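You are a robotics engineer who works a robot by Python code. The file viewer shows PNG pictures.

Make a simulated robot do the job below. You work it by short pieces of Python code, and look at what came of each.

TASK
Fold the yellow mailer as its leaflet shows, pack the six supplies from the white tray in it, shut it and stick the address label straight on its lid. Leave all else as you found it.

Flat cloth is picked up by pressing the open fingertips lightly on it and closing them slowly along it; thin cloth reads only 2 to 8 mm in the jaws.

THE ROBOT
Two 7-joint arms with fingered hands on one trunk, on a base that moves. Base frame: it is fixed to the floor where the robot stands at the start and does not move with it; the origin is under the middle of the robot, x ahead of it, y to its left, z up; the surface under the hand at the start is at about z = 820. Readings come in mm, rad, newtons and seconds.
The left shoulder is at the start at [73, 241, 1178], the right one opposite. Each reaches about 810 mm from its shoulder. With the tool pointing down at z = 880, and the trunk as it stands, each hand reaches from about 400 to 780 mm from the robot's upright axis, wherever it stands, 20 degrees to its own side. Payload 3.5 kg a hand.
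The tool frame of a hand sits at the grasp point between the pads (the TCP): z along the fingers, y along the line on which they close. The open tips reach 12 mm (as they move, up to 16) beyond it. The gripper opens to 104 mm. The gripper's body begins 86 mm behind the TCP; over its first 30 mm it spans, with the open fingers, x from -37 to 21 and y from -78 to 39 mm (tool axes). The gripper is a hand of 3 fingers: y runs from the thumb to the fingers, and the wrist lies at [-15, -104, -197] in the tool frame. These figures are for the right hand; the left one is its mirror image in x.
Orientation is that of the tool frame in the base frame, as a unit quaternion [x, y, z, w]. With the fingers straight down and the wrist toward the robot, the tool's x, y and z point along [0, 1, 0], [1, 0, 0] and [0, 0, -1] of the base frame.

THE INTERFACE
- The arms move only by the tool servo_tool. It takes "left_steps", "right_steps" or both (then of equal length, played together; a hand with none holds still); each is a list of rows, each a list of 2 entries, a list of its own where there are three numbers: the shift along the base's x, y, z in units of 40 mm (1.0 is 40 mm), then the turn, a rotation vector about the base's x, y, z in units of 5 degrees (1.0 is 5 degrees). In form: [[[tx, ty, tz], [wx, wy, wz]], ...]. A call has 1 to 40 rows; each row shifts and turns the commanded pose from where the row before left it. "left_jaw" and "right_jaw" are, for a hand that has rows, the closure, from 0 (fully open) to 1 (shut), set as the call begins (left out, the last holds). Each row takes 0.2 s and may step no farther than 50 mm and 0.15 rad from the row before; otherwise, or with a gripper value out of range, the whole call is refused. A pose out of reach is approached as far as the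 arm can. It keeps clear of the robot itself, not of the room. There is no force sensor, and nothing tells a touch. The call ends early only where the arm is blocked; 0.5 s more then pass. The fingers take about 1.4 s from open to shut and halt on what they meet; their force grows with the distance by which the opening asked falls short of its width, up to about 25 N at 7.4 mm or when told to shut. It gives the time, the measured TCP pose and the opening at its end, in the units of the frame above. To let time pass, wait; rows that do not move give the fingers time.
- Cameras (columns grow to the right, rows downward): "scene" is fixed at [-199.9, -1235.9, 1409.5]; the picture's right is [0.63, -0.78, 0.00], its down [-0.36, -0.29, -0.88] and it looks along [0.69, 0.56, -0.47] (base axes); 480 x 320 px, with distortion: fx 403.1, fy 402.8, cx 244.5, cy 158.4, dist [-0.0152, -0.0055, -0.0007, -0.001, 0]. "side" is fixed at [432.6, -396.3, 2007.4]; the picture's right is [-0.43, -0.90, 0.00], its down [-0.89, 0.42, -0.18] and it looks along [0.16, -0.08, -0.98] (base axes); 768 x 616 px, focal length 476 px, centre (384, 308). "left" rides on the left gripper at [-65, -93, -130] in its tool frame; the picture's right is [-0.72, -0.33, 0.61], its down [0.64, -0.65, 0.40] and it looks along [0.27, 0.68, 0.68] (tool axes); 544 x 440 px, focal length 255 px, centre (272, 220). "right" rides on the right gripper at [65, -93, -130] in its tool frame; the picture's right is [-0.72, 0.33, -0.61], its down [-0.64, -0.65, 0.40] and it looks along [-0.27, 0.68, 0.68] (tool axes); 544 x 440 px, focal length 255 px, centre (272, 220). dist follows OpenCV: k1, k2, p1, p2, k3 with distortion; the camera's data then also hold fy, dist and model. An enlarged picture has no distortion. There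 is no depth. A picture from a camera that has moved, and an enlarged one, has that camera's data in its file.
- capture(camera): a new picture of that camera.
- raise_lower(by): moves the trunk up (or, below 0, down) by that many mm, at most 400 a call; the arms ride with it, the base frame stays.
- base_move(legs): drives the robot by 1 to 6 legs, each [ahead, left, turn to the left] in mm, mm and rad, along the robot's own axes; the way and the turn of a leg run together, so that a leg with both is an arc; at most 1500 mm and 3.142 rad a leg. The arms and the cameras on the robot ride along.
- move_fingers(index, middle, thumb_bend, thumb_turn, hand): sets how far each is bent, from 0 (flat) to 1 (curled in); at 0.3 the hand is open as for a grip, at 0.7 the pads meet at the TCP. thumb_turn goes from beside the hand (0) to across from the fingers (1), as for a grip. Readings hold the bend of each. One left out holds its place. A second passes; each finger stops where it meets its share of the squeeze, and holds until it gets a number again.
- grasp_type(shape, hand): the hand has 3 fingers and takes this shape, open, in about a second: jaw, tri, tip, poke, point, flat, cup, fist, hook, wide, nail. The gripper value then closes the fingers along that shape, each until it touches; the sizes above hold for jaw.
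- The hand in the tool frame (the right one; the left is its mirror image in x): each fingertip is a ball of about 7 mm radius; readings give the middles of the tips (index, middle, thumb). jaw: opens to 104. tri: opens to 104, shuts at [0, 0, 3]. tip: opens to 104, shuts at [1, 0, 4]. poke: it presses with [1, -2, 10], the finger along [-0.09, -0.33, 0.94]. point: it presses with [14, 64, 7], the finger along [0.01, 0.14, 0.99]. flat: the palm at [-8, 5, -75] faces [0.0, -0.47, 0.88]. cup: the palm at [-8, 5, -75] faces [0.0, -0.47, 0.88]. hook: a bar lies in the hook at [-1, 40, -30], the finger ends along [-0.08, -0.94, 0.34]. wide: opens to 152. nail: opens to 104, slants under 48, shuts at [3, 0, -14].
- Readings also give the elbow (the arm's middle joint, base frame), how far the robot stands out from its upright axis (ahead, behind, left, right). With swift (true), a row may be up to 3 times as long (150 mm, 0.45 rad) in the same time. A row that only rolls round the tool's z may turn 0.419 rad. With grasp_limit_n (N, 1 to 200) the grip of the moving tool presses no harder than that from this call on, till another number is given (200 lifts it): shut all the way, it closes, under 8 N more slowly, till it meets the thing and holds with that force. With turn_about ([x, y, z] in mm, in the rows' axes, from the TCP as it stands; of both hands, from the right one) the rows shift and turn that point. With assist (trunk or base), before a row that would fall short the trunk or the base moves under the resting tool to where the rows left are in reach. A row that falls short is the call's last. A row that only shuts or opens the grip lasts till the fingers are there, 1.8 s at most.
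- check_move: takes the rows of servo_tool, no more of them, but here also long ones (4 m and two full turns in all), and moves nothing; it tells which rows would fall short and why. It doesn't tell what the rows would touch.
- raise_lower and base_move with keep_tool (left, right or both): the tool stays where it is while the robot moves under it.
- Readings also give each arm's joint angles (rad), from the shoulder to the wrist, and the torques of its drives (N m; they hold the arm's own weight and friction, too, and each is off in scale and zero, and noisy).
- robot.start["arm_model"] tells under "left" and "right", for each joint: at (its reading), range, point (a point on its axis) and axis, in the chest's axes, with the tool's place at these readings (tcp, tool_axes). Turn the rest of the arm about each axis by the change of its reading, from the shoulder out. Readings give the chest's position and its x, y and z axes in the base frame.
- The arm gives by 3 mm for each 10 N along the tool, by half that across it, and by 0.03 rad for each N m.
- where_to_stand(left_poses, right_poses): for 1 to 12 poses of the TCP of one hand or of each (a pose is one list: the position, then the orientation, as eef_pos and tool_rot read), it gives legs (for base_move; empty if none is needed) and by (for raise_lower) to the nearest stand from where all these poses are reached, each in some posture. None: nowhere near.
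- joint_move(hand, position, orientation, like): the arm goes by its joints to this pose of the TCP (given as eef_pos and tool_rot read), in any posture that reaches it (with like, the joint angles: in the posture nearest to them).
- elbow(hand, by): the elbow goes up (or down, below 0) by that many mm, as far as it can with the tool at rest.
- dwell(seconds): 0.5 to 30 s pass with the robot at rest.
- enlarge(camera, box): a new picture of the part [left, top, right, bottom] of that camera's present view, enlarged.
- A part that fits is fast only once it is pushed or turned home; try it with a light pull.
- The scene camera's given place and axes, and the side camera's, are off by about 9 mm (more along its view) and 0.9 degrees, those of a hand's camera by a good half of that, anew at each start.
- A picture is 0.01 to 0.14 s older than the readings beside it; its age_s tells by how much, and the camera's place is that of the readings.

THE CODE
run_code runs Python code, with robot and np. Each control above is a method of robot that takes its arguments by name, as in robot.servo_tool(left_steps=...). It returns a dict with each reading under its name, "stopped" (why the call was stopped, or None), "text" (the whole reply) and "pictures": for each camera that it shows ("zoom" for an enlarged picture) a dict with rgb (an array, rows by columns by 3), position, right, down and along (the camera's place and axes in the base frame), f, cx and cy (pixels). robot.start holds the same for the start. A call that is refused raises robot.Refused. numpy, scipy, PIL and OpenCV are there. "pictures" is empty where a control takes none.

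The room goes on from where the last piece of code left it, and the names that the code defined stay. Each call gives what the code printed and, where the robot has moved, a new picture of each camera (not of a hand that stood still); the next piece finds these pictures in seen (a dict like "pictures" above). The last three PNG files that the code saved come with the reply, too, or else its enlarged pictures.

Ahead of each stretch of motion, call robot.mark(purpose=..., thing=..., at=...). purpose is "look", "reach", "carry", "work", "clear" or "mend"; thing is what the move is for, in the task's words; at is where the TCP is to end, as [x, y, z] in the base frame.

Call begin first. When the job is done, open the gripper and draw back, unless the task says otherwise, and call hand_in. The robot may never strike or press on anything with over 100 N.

Request:
begin()

```text
The code runs in /workdir/runs/start0.
time_s: 0.0
left_eef_pos: [479.9, -40.3, 1196.8]
left_tool_rot: [0.706, 0.708, 0.0, 0.0]
left_width: 103.5
left_shape: jaw
left_bend: [0.3, 0.3, 0.3, 0.97]
left_fingertips: [[-6.4, 57.9, 2.9], [10.9, 59.1, 4.1], [0.0, -59.2, 2.1]]
left_joint angles: [1.927, 0.005, -1.063, 1.539, 1.066, -2.011, 1.306]
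left_joint torques: [8.72, 1.37, 3.26, 0.24, -0.65, 0.19, 0.08]
left_elbow: [362.4, 214.5, 1255.5]
right_eef_pos: [378.9, -449.6, 1103.4]
right_tool_rot: [0.707, 0.707, 0.0, 0.0]
right_width: 103.4
right_shape: jaw
right_bend: [0.3, 0.3, 0.3, 0.97]
right_fingertips: [[5.9, 58.5, 2.8], [-10.8, 59.2, 4.0], [-0.2, -58.9, 1.9]]
right_joint angles: [0.017, 1.272, 0.846, 2.159, 1.419, -1.726, 0.358]
right_joint torques: [3.39, 12.35, 3.77, 0.09, -0.15, 0.54, 0.1]
right_elbow: [79.9, -533.6, 1105.3]
trunk travel left (down, up): [-275.0, 479.0]
robot x, y, heading: [1.6, 0.3, -0.004]
stands out: [556.0, 240.0, 304.0, 602.0]
chest position: [53.3, 0.5, 1180.1]
chest axes: [[0.989, 0.0, -0.1482], [0.0, 1.0, 0.0], [0.1482, 0.0, 0.989]]
at 0 s; pictures: scene, right, left, side
```

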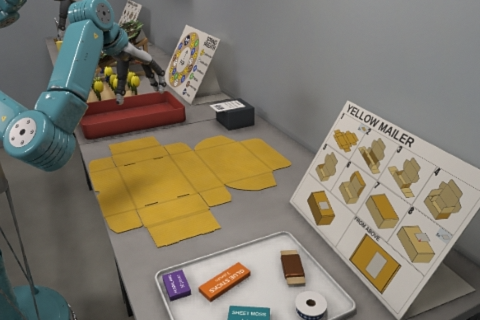

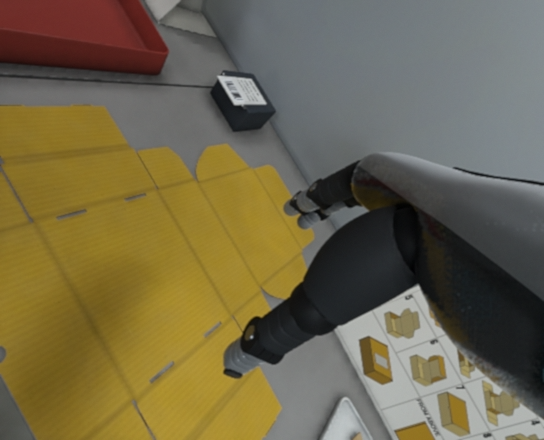

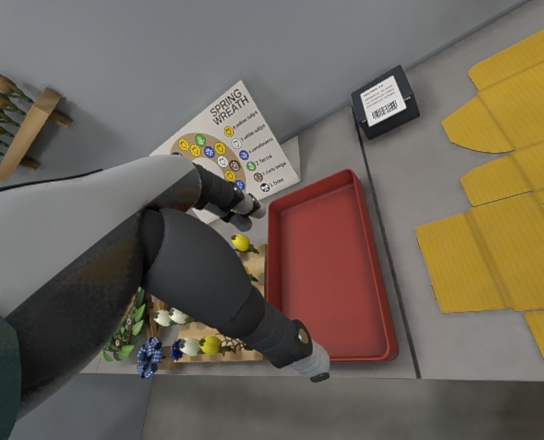

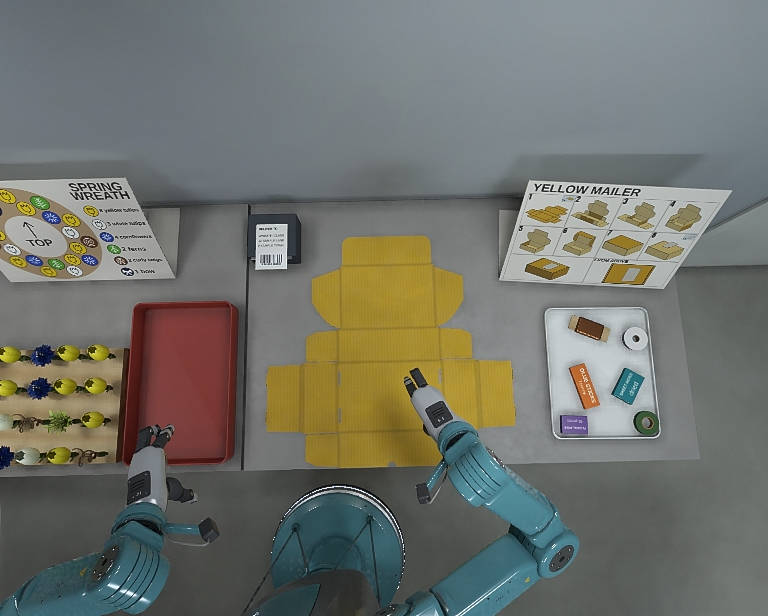

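```python
from PIL import Image
import json
def save(p,name,scale=1):
    im=Image.fromarray(np.asarray(p['rgb']).astype(np.uint8))
    if scale!=1: im=im.resize((int(im.width*scale),int(im.height*scale)),Image.LANCZOS)
    im.save(name)
r=robot.enlarge(camera='scene',box=[280,90,480,320]); print(r['text']); save(r['pictures']['zoom'],'a.png')
r=robot.enlarge(camera='side',box=[495,170,740,300]); save(r['pictures']['zoom'],'b.png')
print({k:(v if k!='rgb' else v.shape) for k,v in r['pictures']['zoom'].items()})
print(robot.start.keys())
print(robot.start['arm_model'])
for c,p in robot.start['pictures'].items(): print(c,{k:(v if k!='rgb' else v.shape) for k,v in p.items()})
```

```text
1.38 times; it has an f, cx and cy of its own
{'position': array([ 432.6, -396.3, 2007.4]), 'right': array([-0.4301, -0.9028,  0.    ]), 'down': array([-0.8881,  0.4232, -0.1794]), 'along': array([ 0.1619, -0.0772, -0.9838]), 'f': 1493.7, 'cx': -348.0, 'cy': 536.8, 'age_s': 0.051, 'rgb': (616, 768, 3)}
dict_keys(['stopped', 'text', 'time_s', 'left_eef_pos', 'left_tool_rot', 'left_width', 'left_shape', 'left_bend', 'left_fingertips', 'left_joint angles', 'left_joint torques', 'left_elbow', 'right_eef_pos', 'right_tool_rot', 'right_width', 'right_shape', 'right_bend', 'right_fingertips', 'right_joint angles', 'right_joint torques', 'right_elbow', 'trunk travel left (down, up)', 'robot x, y, heading', 'stands out', 'chest position', 'chest axes', 'pictures', 'arm_model'])
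{'left': {'at': [1.92702, 0.00471, -1.0636, 1.53955, 1.06587, -2.0101, 1.30516], 'range': [[-1.15192, 2.96706], [-0.40143, 2.56563], [-2.56563, 2.56563], [0.03491, 2.51327], [-2.86234, 2.86234], [-2.00713, 2.00713], [-3.00197, 3.00197]], 'point': [[20.0, 173.5, 0.0], [20.0, 240.5, 0.0], [104.8, 240.9, 31.6], [297.9, 216.8, 118.3], [312.8, 139.9, 169.5], [287.1, -25.4, 258.0], [326.3, -25.4, 219.5]], 'axis': [[0.0, -1.0, 0.0], [-0.3488, 0.0, 0.9372], [-0.9372, -0.0048, -0.3488], [0.307, -0.4857, -0.8184], [0.1361, 0.8735, -0.4673], [-0.6758, -0.2631, -0.6885], [-0.7135, -0.0009, 0.7006]], 'slides': [False, False, False, False, False, False, False], 'tcp': [419.6, -40.4, 78.4], 'tool_axes': [[-0.001, 1.0, 0.0002], [0.989, 0.0009, 0.1482], [0.1482, 0.0004, -0.989]]}, 'right': {'at': [0.01745, 1.27304, 0.84596, 2.15827, 1.4193, -1.72543, 0.35744], 'range': [[-1.15192, 2.96706], [-0.40143, 2.56563], [-2.56563, 2.56563], [0.03491, 2.51327], [-2.86234, 2.86234], [-2.00713, 2.00713], [-3.00197, 3.00197]], 'point': [[20.0, -173.5, 0.0], [20.0, -240.5, 0.0], [20.5, -327.0, -26.5], [40.2, -535.2, -67.6], [98.7, -530.6, 5.4], [200.6, -464.9, 150.8], [239.9, -464.9, 112.2]], 'axis': [[0.0, -1.0, 0.0], [-0.9998, 0.0, -0.0175], [0.0051, -0.956, -0.2933], [-0.7596, -0.1945, 0.6206], [0.5385, 0.3471, 0.7678], [0.246, -0.9363, 0.2507], [0.7134, -0.0003, -0.7008]], 'slides': [False, False, False, False, False, False, False], 'tcp': [333.1, -449.9, -28.9], 'tool_axes': [[-0.0008, 1.0, -0.0012], [0.989, 0.001, 0.148], [0.148, -0.0011, -0.989]]}}
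scene {'position': array([ -199.9, -1235.9,  1409.5]), 'right': array([ 0.6301, -0.7765,  0.    ]), 'down': array([-0.3628, -0.2944, -0.8841]), 'along': array([ 0.6865,  0.5571, -0.4672]), 'f': 403.1, 'cx': 244.5, 'cy': 158.4, 'fy': 402.8, 'dist': array([-0.0152, -0.0055, -0.0007, -0.001 ,  0.    ]), 'model': 'radial', 'age_s': 0.027, 'rgb': (320, 480, 3)}
right {'position': array([ 285.9, -383.8, 1233.5]), 'right': array([ 0.3278, -0.718 ,  0.614 ]), 'down': array([-0.6522, -0.6423, -0.4028]), 'along': array([ 0.6836, -0.2683, -0.6787]), 'f': 255.3, 'cx': 272.0, 'cy': 220.0, 'age_s': 0.028, 'rgb': (440, 544, 3)}
left {'position': array([ 387.4, -105.3, 1327.4]), 'right': array([-0.3254, -0.7194, -0.6137]), 'down': array([-0.6536,  0.6402, -0.4038]), 'along': array([ 0.6833,  0.2697, -0.6785]), 'f': 255.3, 'cx': 272.0, 'cy': 220.0, 'age_s': 0.035, 'rgb': (440, 544, 3)}
side {'position': array([ 432.6, -396.3, 2007.4]), 'right': array([-0.4301, -0.9028,  0.    ]), 'down': array([-0.8881,  0.4232, -0.1794]), 'along': array([ 0.1619, -0.0772, -0.9838]), 'f': 476.5, 'cx': 384.0, 'cy': 308.0, 'age_s': 0.051, 'rgb': (616, 768, 3)}
at 0 s; pictures: a.png, b.png
```

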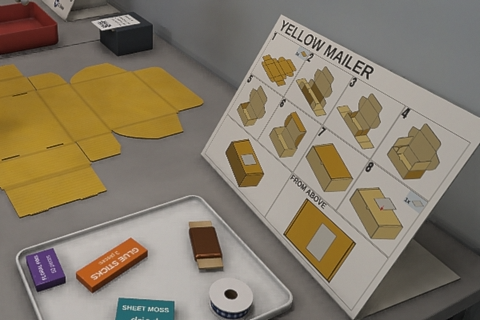

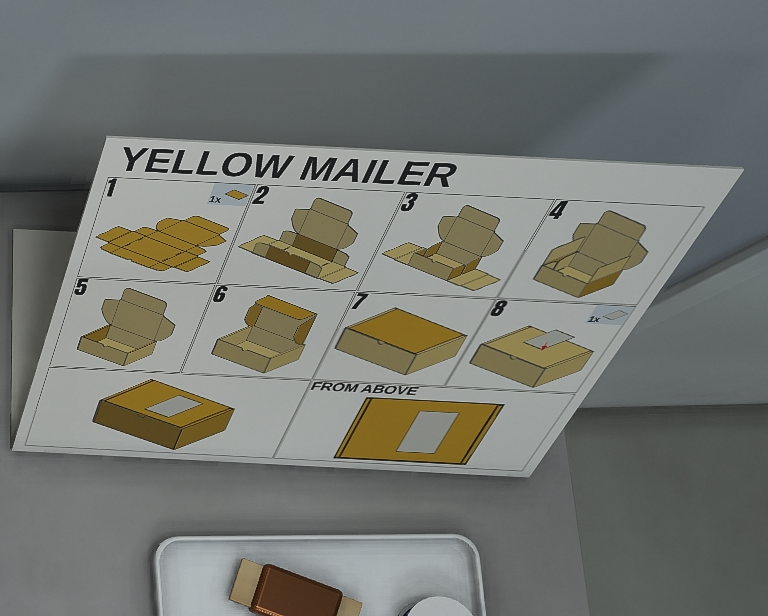

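```python
def zoom(cam,box,name=None,scale=1):
    r=robot.enlarge(camera=cam,box=box); p=r['pictures']['zoom']
    if name: save(p,name,scale)
    return p
zoom('side',[515,190,625,265],'a.png',1.5)
zoom('side',[610,195,720,270],'b.png',1.5)
zoom('side',[510,222,630,290],'c.png',1.5)
```

```text
at 0 s; pictures: a.png, b.png, c.png
```

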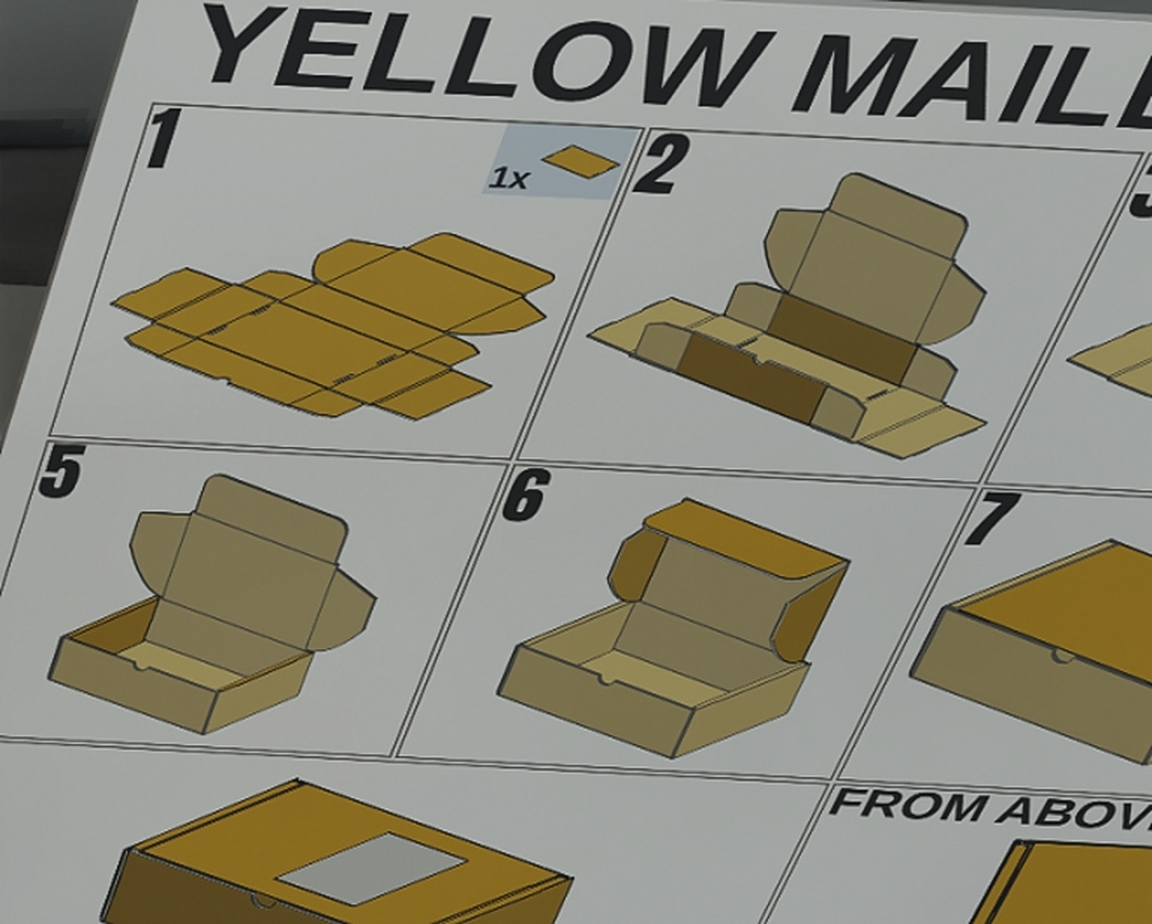

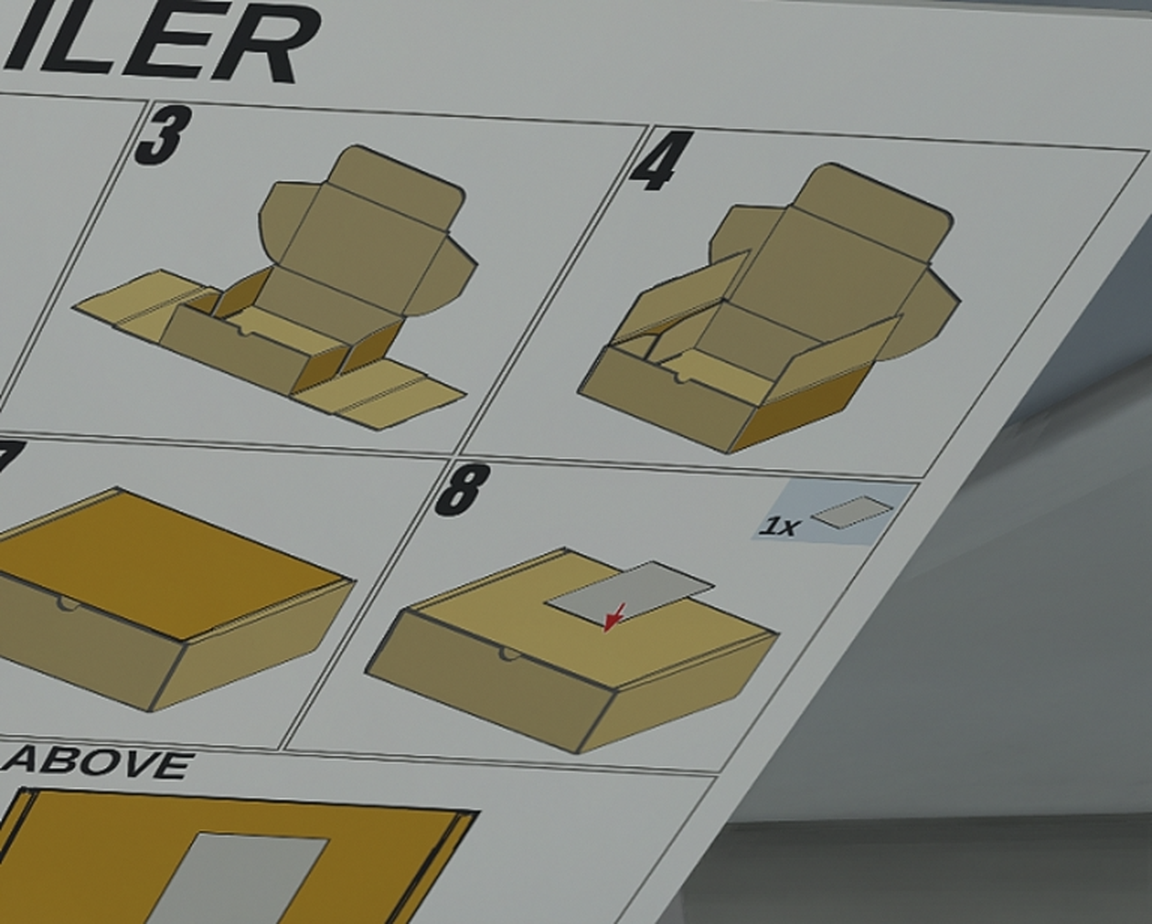

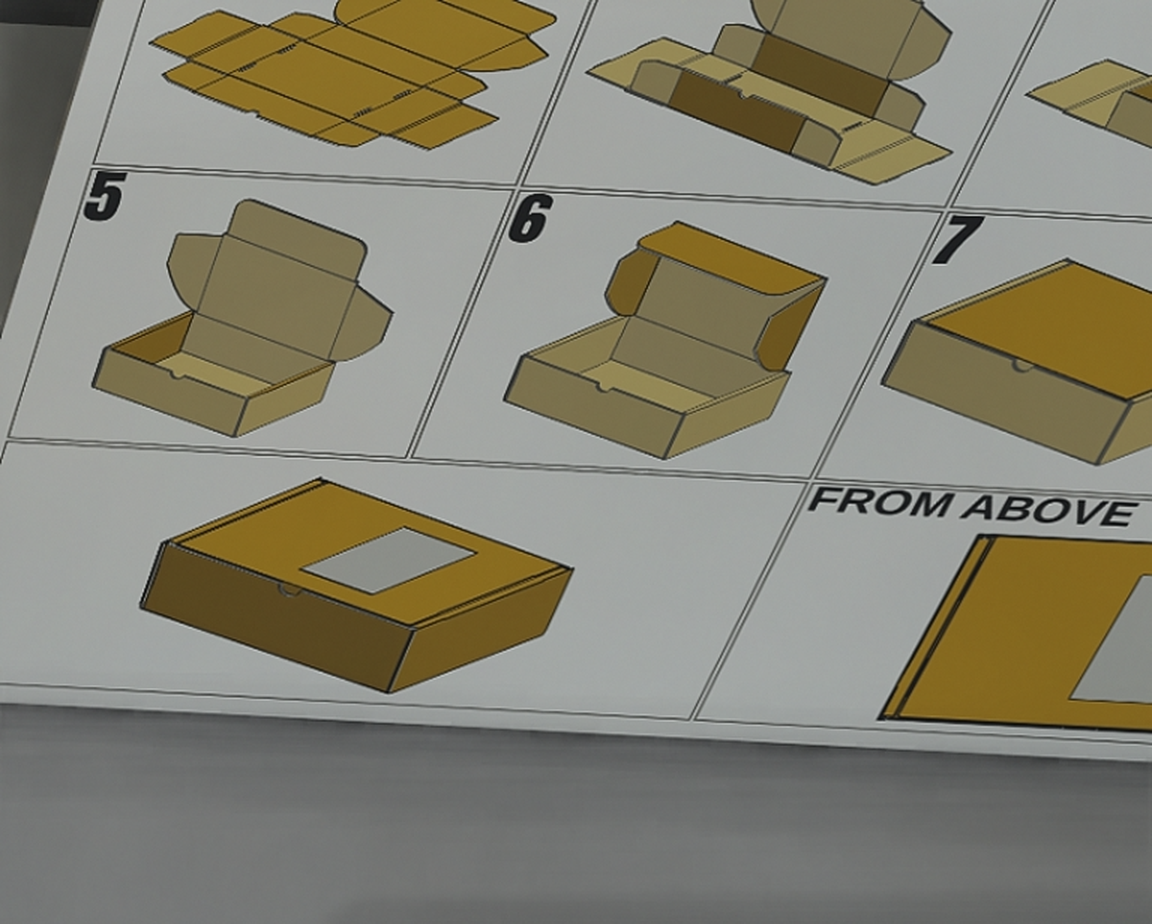

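```python
Zb=zoom('side',[240,225,540,480],'a.png',1.5)
Zt=zoom('side',[530,300,680,445],'b.png',1.5)
Zl=zoom('side',[230,200,330,285],'c.png',1)
```

```text
at 0 s; pictures: a.png, b.png, c.png
```

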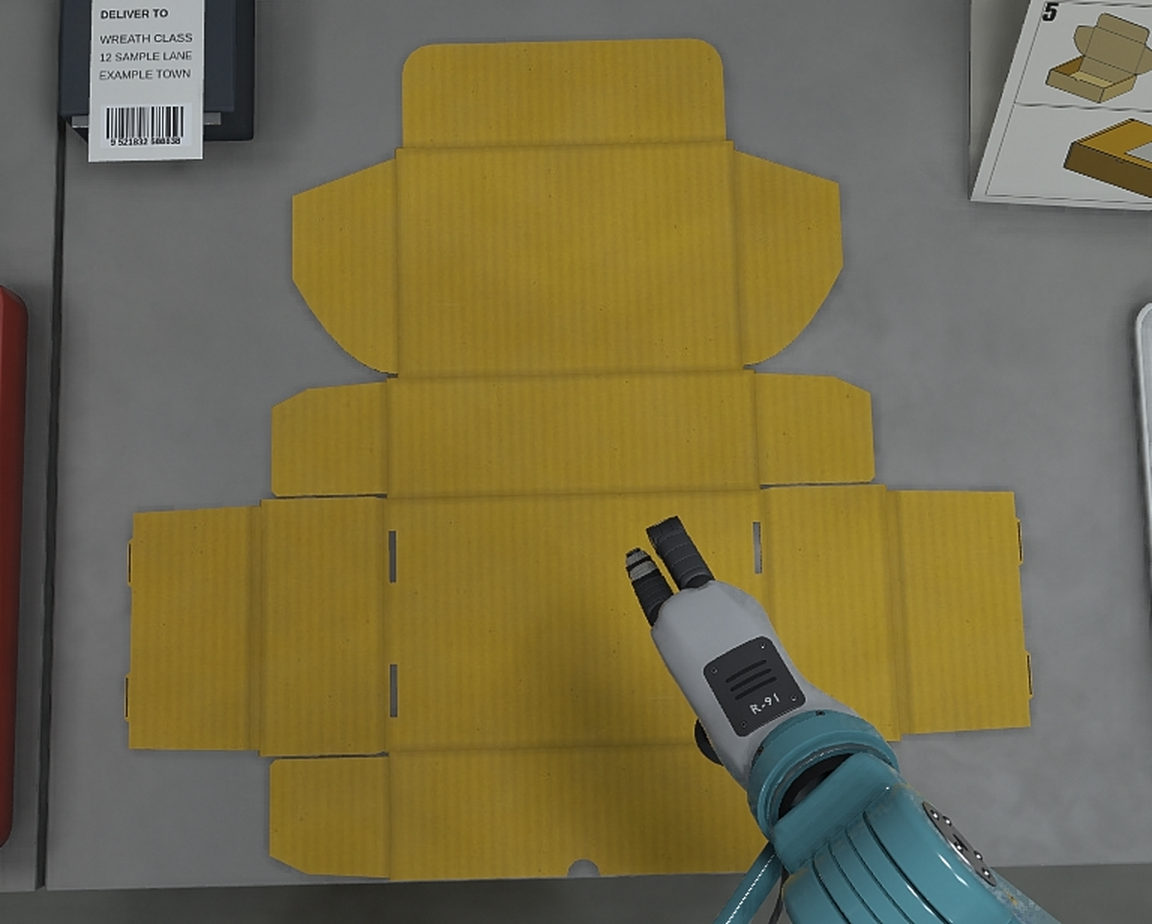

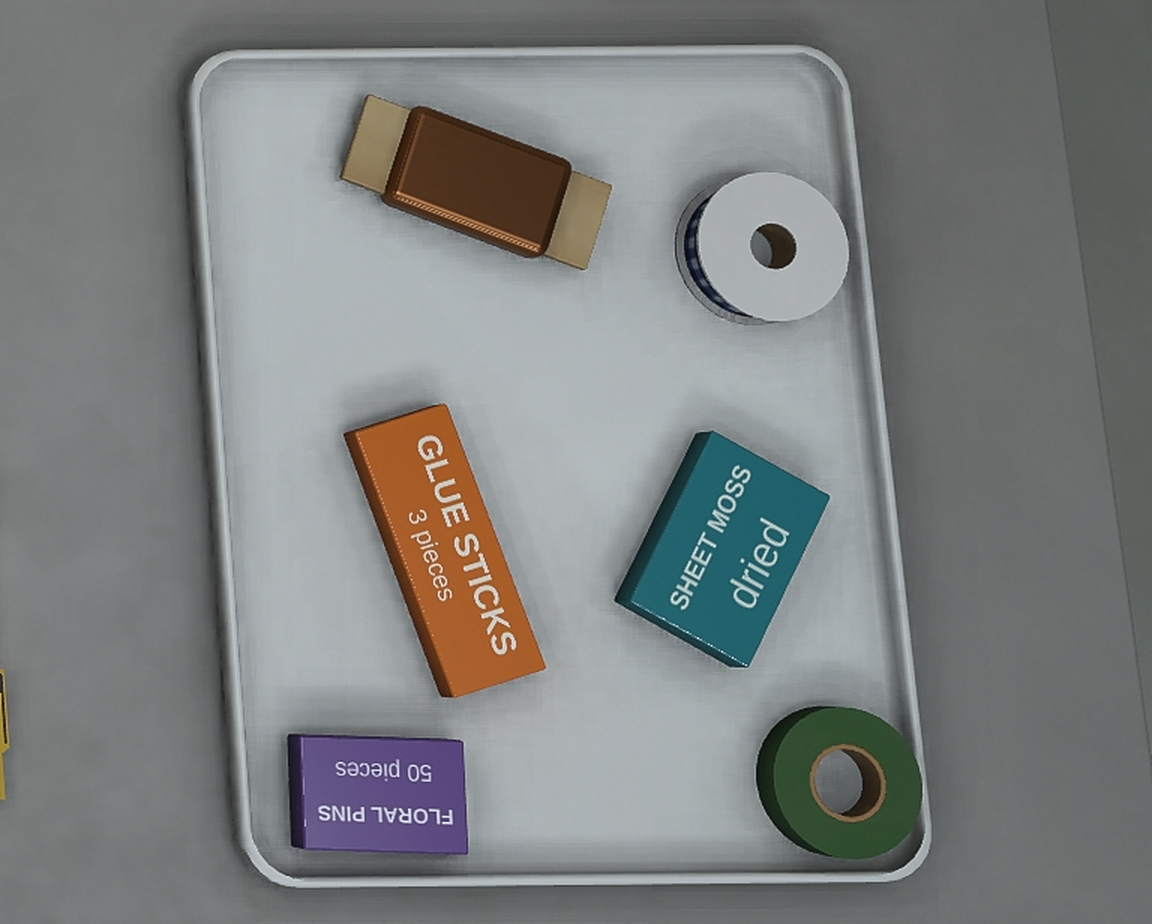

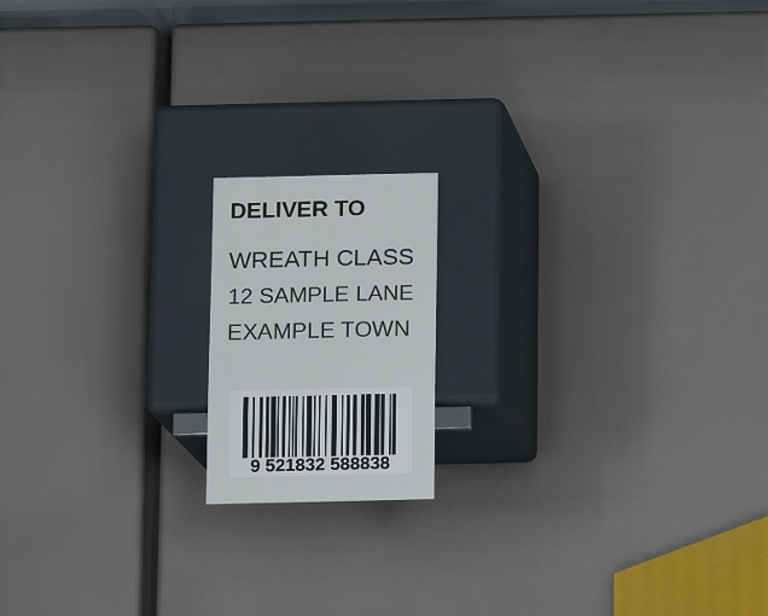

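```python
from scipy.spatial.transform import Rotation as Rot
import cv2
np.set_printoptions(precision=1,suppress=True,linewidth=160)
def ray(p,u,v):
    x=(u-p['cx'])/p['f']; y=(v-p['cy'])/p.get('fy',p['f'])
    if 'dist' in p and p['dist'] is not None:
        K=np.array([[p['f'],0,p['cx']],[0,p.get('fy',p['f']),p['cy']],[0,0,1]])
        x,y=cv2.undistortPoints(np.array([[[u,v]]],float),K,np.array(p['dist']))[0,0]
    d=np.array(p['right'])*x+np.array(p['down'])*y+np.array(p['along'])
    return np.array(p['position'],float),d/np.linalg.norm(d)
def onz(p,u,v,z):
    o,d=ray(p,u,v); return o+d*(z-o[2])/d[2]
def proj(p,X):
    q=np.array(X,float)-p['position']; z=q@p['along']
    return np.array([p['cx']+p['f']*(q@p['right'])/z,p['cy']+p.get('fy',p['f'])*(q@p['down'])/z])
def tri(rays):
    A=np.zeros((3,3));b=np.zeros(3)
    for o,d in rays:
        M=np.eye(3)-np.outer(d,d);A+=M;b+=M@o
    X=np.linalg.solve(A,b)
    return X,[float(np.round(np.linalg.norm(np.cross(X-o,d)),1)) for o,d in rays]
pts={'base_BL':(387,498),'base_BR':(762,489),'base_FL':(388,752),'front_FL':(390,878),'lidhinge_L':(398,377),'lidhinge_R':(745,370),'lidF_L':(397,149),'lidF_R':(733,142),'tuckL':(403,45),'tuckR':(724,38),
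'Lend_B':(133,513),'Lend_F':(129,748),'Rend_B':(1014,492),'Rend_F':(1030,726),'Lw1':(261,500),'Lw2':(261,756),'Rw1':(885,485),'Rw2':(900,741),'notch':(583,860),'tabedgeL':(47,890),'tabedgeR':(1150,863)}
for k,(u,v) in pts.items(): print(k,onz(Zb,u/1.5,v/1.5,822))
Zs=zoom('scene',[80,120,300,260],'a.png',2.5)
Zr=zoom('right',[0,60,360,440],'b.png',2)
Zle=zoom('left',[330,10,544,380],'c.png',2)
```

```text
base_BL [ 553.1 -327.1  822. ]
base_BR [ 448.3 -561.3  822. ]
base_FL [ 399.5 -257.9  822. ]
front_FL [ 325.7 -225.8  822. ]
lidhinge_L [ 625.8 -368.6  822. ]
lidhinge_R [ 526.8 -587.6  822. ]
lidF_L [ 774.4 -435.7  822. ]
lidF_R [ 676.5 -653.1  822. ]
tuckL [ 842.6 -471.6  822. ]
tuckR [ 748.3 -681.8  822. ]
Lend_B [ 618.4 -166.4  822. ]
Lend_F [ 476.1 -103.2  822. ]
Rend_B [ 372.4 -716.   822. ]
Rend_F [ 230.4 -652.   822. ]
Lw1 [ 588.9 -248.8  822. ]
Lw2 [ 433.5 -180.5  822. ]
Rw1 [ 414.6 -638.6  822. ]
Rw2 [ 259.1 -569.1  822. ]
notch [ 281.4 -345.3  822. ]
tabedgeL [415.8 -19.2 822. ]
tabedgeR [ 119.  -681.7  822. ]
at 0 s; pictures: a.png, b.png, c.png
```

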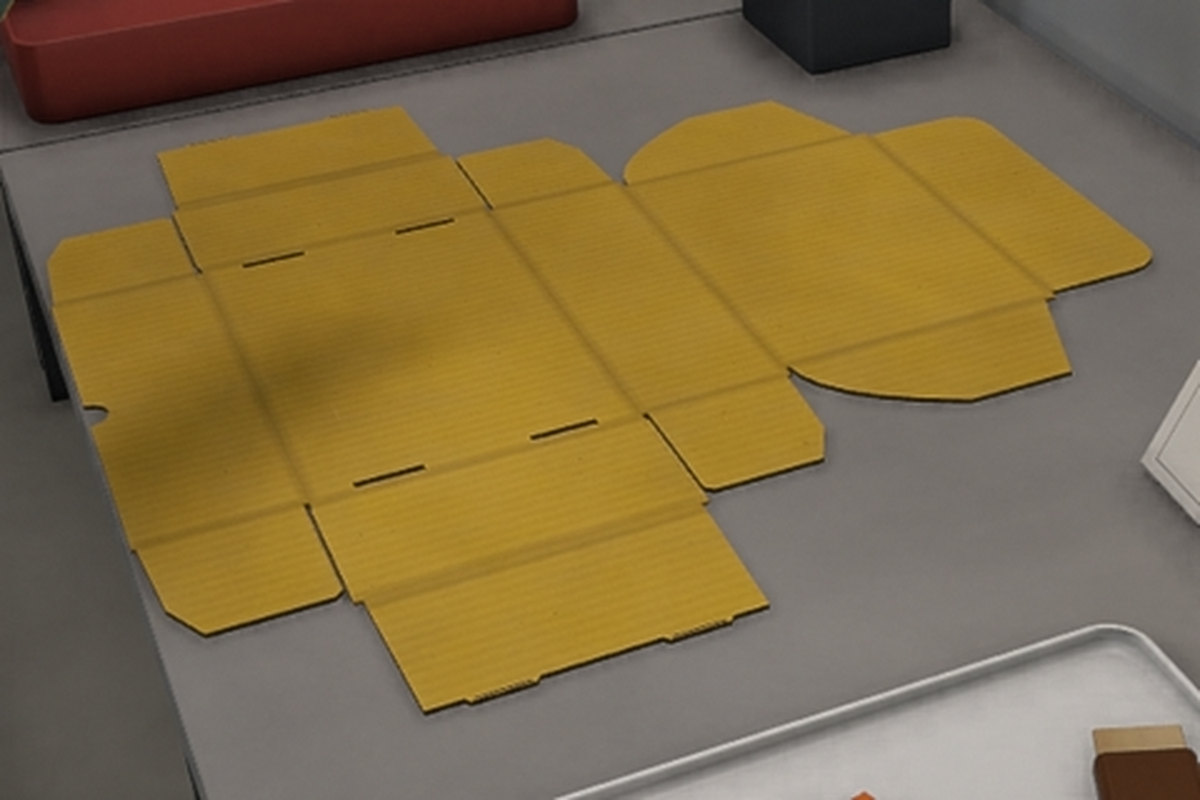

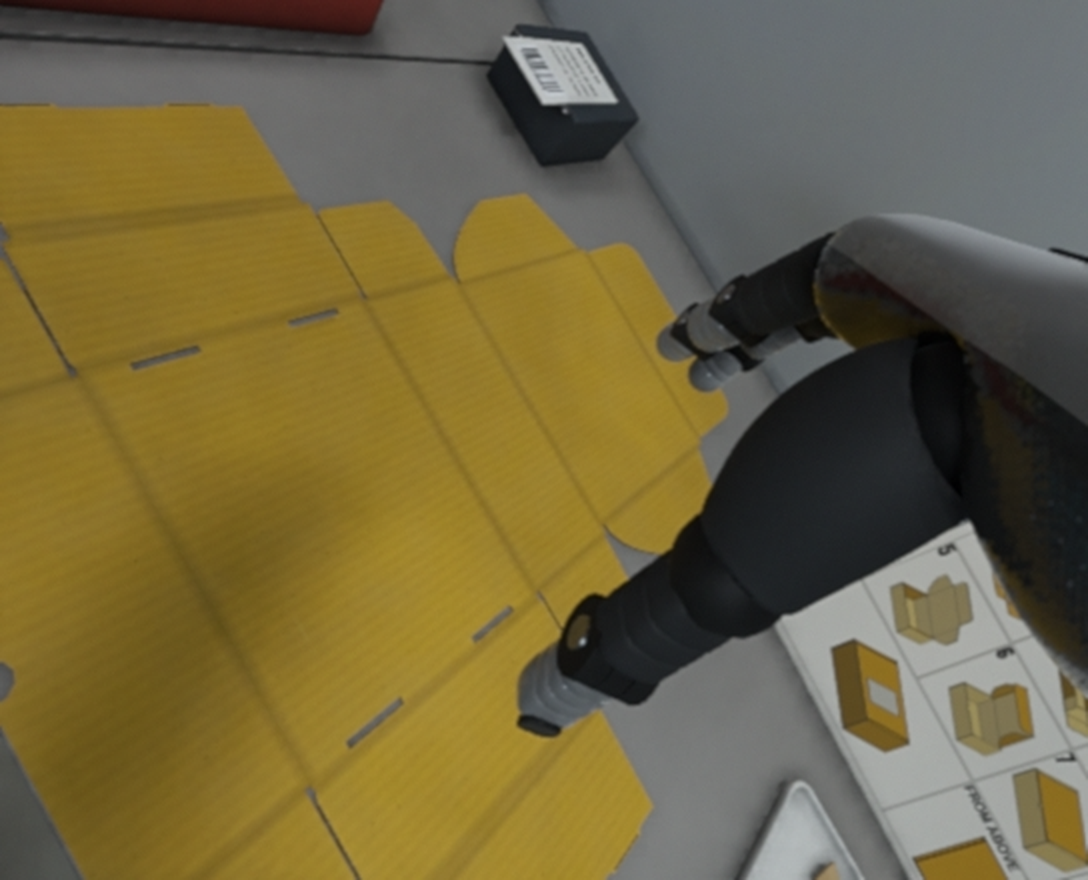

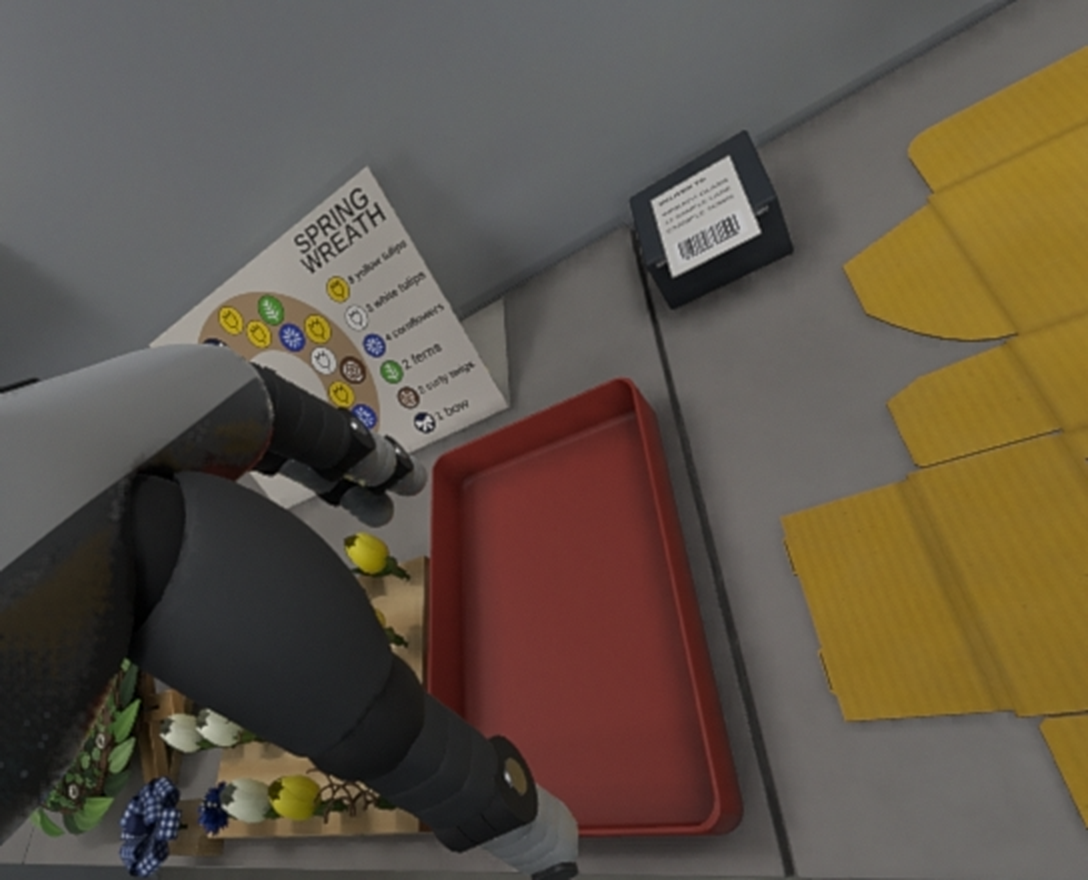

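```python
Z1=zoom('scene',[140,200,230,260],'a.png',2)
Z2=zoom('scene',[220,130,300,200],'b.png',2)
Z3=zoom('right',[200,170,380,390],'c.png',2)
sp={'Rend_F':(424,711),'Rend_B':(769,604),'Lend_F':(157,153),'Lend_B':(402,106),'base_BL':(493,209),'base_BR':(645,413),'base_FL':(201,272),'base_FR':(306,504),'lidhinge_L':(626,183),'lidhinge_R':(789,370),'lidF_L':(866,134),'lidF_R':(1054,296)}
for k,(u,v) in sp.items():
    s=onz(Zs,u/2.5,v/2.5,822)
    if k in pts:
        X,e=tri([ray(Zs,u/2.5,v/2.5),ray(Zb,pts[k][0]/1.5,pts[k][1]/1.5)]); print(k,s,X,e)
    else: print(k,s)
```

```text
Rend_F [ 217.2 -651.   822. ] [ 225.  -649.7  817.3] [5.6, 5.6]
Rend_B [ 357.1 -712.5  822. ] [ 367.  -712.4  817.9] [6.9, 6.9]
Lend_F [ 452.6 -122.7  822. ] [472.9 -96.8 806.6] [4.5, 4.5]
Lend_B [ 591.8 -185.3  822. ] [ 616.8 -160.4  806.5] [5.0, 5.0]
base_BL [ 532.  -338.9  822. ] [ 550.6 -323.6  810.3] [4.7, 4.7]
base_BR [ 431.8 -562.8  822. ] [ 443.9 -558.4  815.5] [5.9, 5.9]
base_FL [ 379.6 -270.9  822. ] [ 395.3 -253.8  809.6] [4.7, 4.7]
base_FR [ 277.7 -496.1  822. ]
lidhinge_L [ 604.6 -374.9  822. ] [ 622.5 -364.5  812.9] [6.0, 6.0]
lidhinge_R [ 506.9 -591.2  822. ] [ 522.9 -584.8  813.5] [6.2, 6.2]
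lidF_L [ 746.9 -442.5  822. ] [ 771.7 -431.   811.5] [7.4, 7.4]
lidF_R [ 654.3 -651.9  822. ] [ 672.1 -648.7  815.6] [7.8, 7.8]
at 0 s; pictures: a.png, b.png, c.png
```

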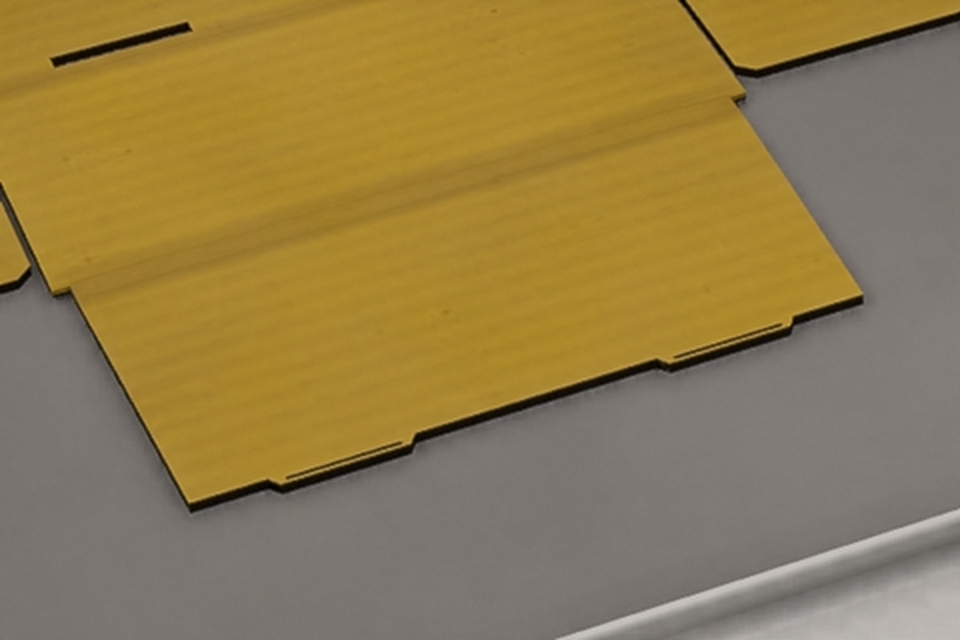

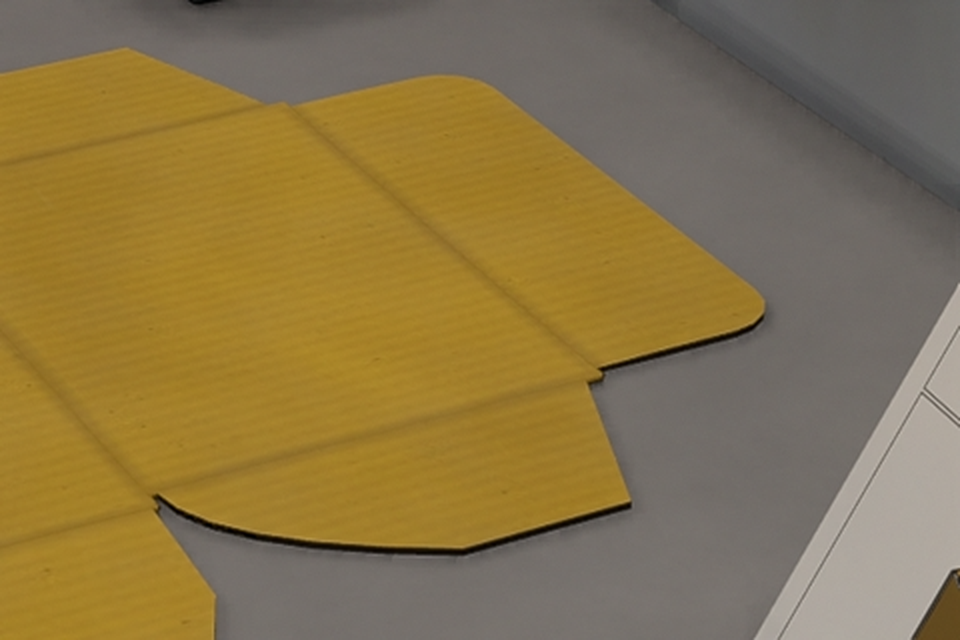

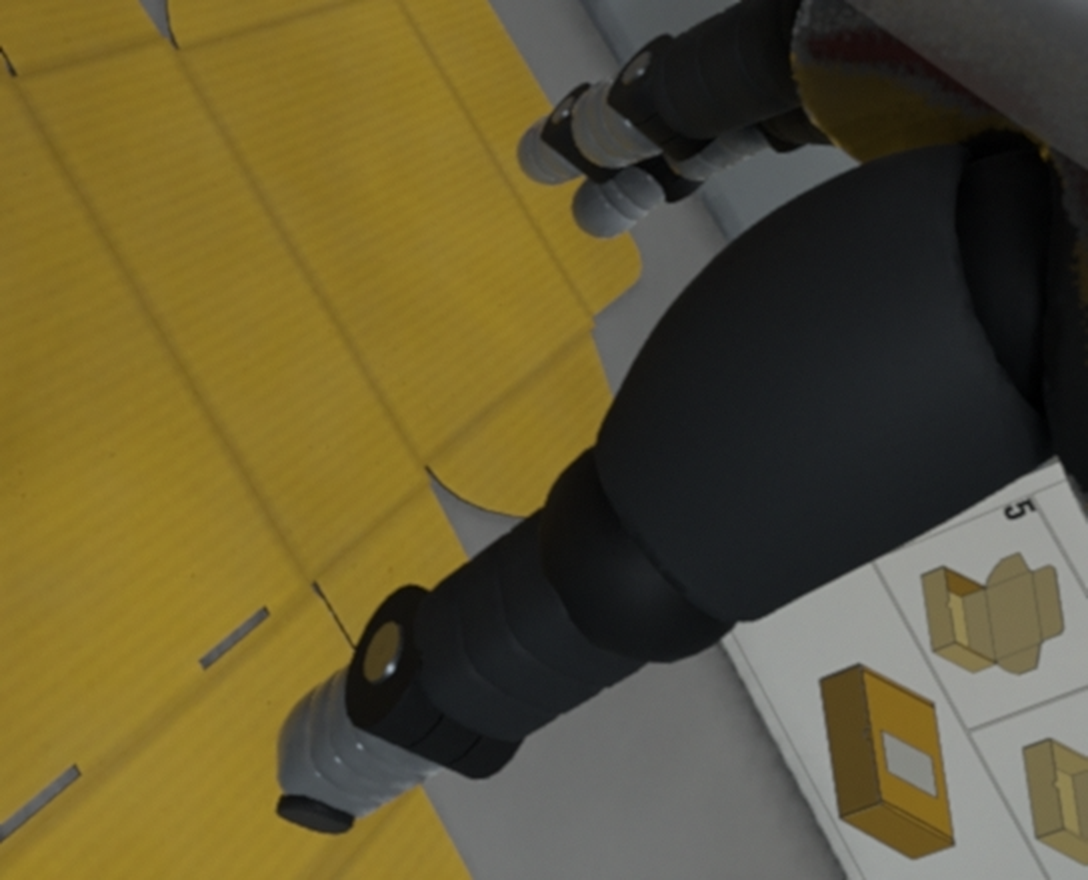

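```python
from scipy.optimize import least_squares
# observations: name -> list of (picture, camname, u, v)
obs=[]
def add(p,cam,d,s):
    for k,(u,v) in d.items(): obs.append((k,p,cam,(u+.5)/s-.5,(v+.5)/s-.5))
add(Zb,'side',{'Lend_B':(133,513),'Lend_F':(129,748),'Rend_B':(1014,492),'Rend_F':(1030,726),'base_BL':(386,497),'base_BR':(762,488),'base_FL':(388,753),
 'LflapF':(293,197),'LflapB':(293,255),'RflapF':(839,183),'RflapB':(843,262),'sLB':(392,556),'sLF':(393,690),'sRB':(757,547),'Lw1':(261,500),'Rw1':(885,485),'Lw2':(261,756)},1.5)
add(Zs,'scene',{'Rend_F':(424,711),'Rend_B':(769,604),'Lend_F':(157,153),'Lend_B':(402,106),'base_BL':(493,209),'base_BR':(645,413),'base_FL':(201,272),'base_FR':(306,504),
 'LflapF':(770,101),'RflapF':(1071,372),'sLB':(425,226),'sLF':(274,260),'sRB':(564,429),'sRF':(389,475),'Rw1':(709,501),'Lw2':(172,211)},2.5)
add(Zr,'right',{'Lend_B':(243,106),'Rend_B':(653,806),'base_BL':(366,298),'base_BR':(539,593),'base_FL':(75,373),'base_FR':(311,790),'LflapF':(526,194),'sLB':(314,318),'sLF':(166,358),'sRB':(492,624),'sRF':(375,722)},2)
add(Zle,'left',{'Lend_B':(782,517),'Lend_F':(845,720),'base_BL':(1061,430),'LflapF':(843,266),'Lw1':(906,477),'Lw2':(1016,715)},2)
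CAMS=['side','scene','right','left']
def corr(p,c):
    # c: 3 shift (camera axes, mm), 3 rot (camera axes, rad)
    M=np.array([p['right'],p['down'],p['along']],float).T
    U,_,Vt=np.linalg.svd(M);M=U@Vt
    M2=M@Rot.from_rotvec(c[3:]).as_matrix()
    q=dict(p);q['position']=np.array(p['position'],float)+M@c[:3];q['right'],q['down'],q['along']=M2.T
    return q
names=sorted({o[0] for o in obs})
P0={k:onz(next(o[1] for o in obs if o[0]==k),*next(o[3:] for o in obs if o[0]==k),822) for k in names}
def res(x):
    C={c:x[6*i:6*i+6]*np.array([1,1,1,.001,.001,.001]) for i,c in enumerate(CAMS)}
    z=x[24];P={k:np.r_[x[25+2*i:27+2*i],z] for i,k in enumerate(names)}
    r=[]
    for k,p,c,u,v in obs: r+=list((proj(corr(p,C[c]),P[k])-[u,v])/0.7)
    for i,c in enumerate(CAMS):
        s=np.array([5,5,8,9,9,9.])*(1 if i<2 else .55); r+=list(x[6*i:6*i+6]/s)
    r.append((z-823)/6)
    return np.array(r)
x0=np.r_[np.zeros(24),822,np.concatenate([P0[k][:2] for k in names])]
S=least_squares(res,x0)
print(S.cost,S.x[:24].reshape(4,6),S.x[24])
CAL={c:S.x[6*i:6*i+6]*np.array([1,1,1,.001,.001,.001]) for i,c in enumerate(CAMS)}
P={k:np.r_[S.x[25+2*i:27+2*i],S.x[24]] for i,k in enumerate(names)}
Yd=(P['Lend_B']+P['Lend_F']-P['Rend_B']-P['Rend_F']);Yd/=np.linalg.norm(Yd)
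Xd=np.array([Yd[1],-Yd[0],0]);O=(P['Lend_B']+P['Lend_F']+P['Rend_B']+P['Rend_F'])/4
print(O,np.degrees(np.arctan2(Xd[1],Xd[0])))
for k in names: print(k,np.array([(P[k]-O)@Xd,(P[k]-O)@Yd]))
cov=np.linalg.inv(S.jac.T@S.jac);print(np.sqrt(np.diag(cov))[24:29])
```

```text
16.700704698466964 [[-0.8 -1.   1.1 -2.1 -3.   8.1]
 [ 5.1 -5.7 -5.2  6.5  3.2  8.4]
 [-4.3  0.4  0.3 -6.7 -4.1  0.3]
 [ 1.  -1.5 -2.4 -2.5  0.5 -2. ]] 825.5349135771819
[ 426.1 -403.   825.5] -24.550312150410473
Lend_B [ 77.9 299.5]
Lend_F [-77.9 299.6]
LflapB [254.3 191.7]
LflapF [296. 192.]
Lw1 [ 83.8 213.2]
Lw2 [-84.8 212.5]
Rend_B [  77.6 -299.5]
Rend_F [ -77.6 -299.6]
RflapB [ 239.9 -192. ]
RflapF [ 296.2 -192. ]
Rw1 [  84.4 -212.7]
base_BL [ 85.2 127.5]
base_BR [  84.7 -128.3]
base_FL [-85.  127.7]
base_FR [ -85.2 -129.4]
sLB [ 44.2 123.7]
sLF [-44.5 123.5]
sRB [  44.1 -123.4]
sRF [ -44.6 -123.5]
[3.2 3.3 2.7 3.  2.8]
at 0 s; pictures: none, as the robot has not moved
```

```python
from PIL import ImageDraw
ZT=822.5
TO=np.array([O[0],O[1],ZT]); TR=np.array([Xd,Yd,[0,0,1.]]).T   # table frame
def W(p): return TO+TR@np.array(p,float)
def T(p): return TR.T@(np.array(p,float)-TO)
def cz(cam,box):
    return corr(robot.enlarge(camera=cam,box=box)['pictures']['zoom'],CAL[cam])
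def projN(p,X):
    q=X-p['position']; z=q@p['along']
    return np.stack([p['cx']+p['f']*(q@p['right'])/z,p['cy']+p.get('fy',p['f'])*(q@p['down'])/z],-1)
def plan(p,xr,yr,z,s=2,name='a.png',grid=50):
    xs=np.arange(xr[1],xr[0],-1/s); ys=np.arange(yr[1],yr[0],-1/s)
    G=np.stack(np.meshgrid(xs,ys,indexing='ij'),-1); G=np.concatenate([G,np.full(G.shape[:2]+(1,),z)],-1)
    uv=projN(p,G@TR.T+TO).astype(np.float32)
    im=Image.fromarray(cv2.remap(np.asarray(p['rgb']).astype(np.uint8),uv[...,0],uv[...,1],cv2.INTER_CUBIC))
    d=ImageDraw.Draw(im,'RGBA')
    if grid:
        for x in range(int(np.ceil(xr[0]/grid))*grid,int(xr[1]),grid): d.line([(0,(xr[1]-x)*s),(im.width,(xr[1]-x)*s)],fill=(0,255,255,70)); d.text((2,(xr[1]-x)*s),str(x),fill=(255,255,255))
        for y in range(int(np.ceil(yr[0]/grid))*grid,int(yr[1]),grid): d.line([((yr[1]-y)*s,0),((yr[1]-y)*s,im.height)],fill=(0,255,255,70)); d.text(((yr[1]-y)*s+2,2),str(y),fill=(255,255,255))
    im.save(name); return im
plan(corr(Zb,CAL['side']),(-190,420),(-320,320),3,2,'a.png')
plan(cz('side',[180,150,760,520]),(-250,550),(-850,450),0,1,'b.png',100)
print(T([0,0,0]))
```

```text
[-555.   189.5 -822.5]
at 0 s; pictures: a.png, b.png
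```

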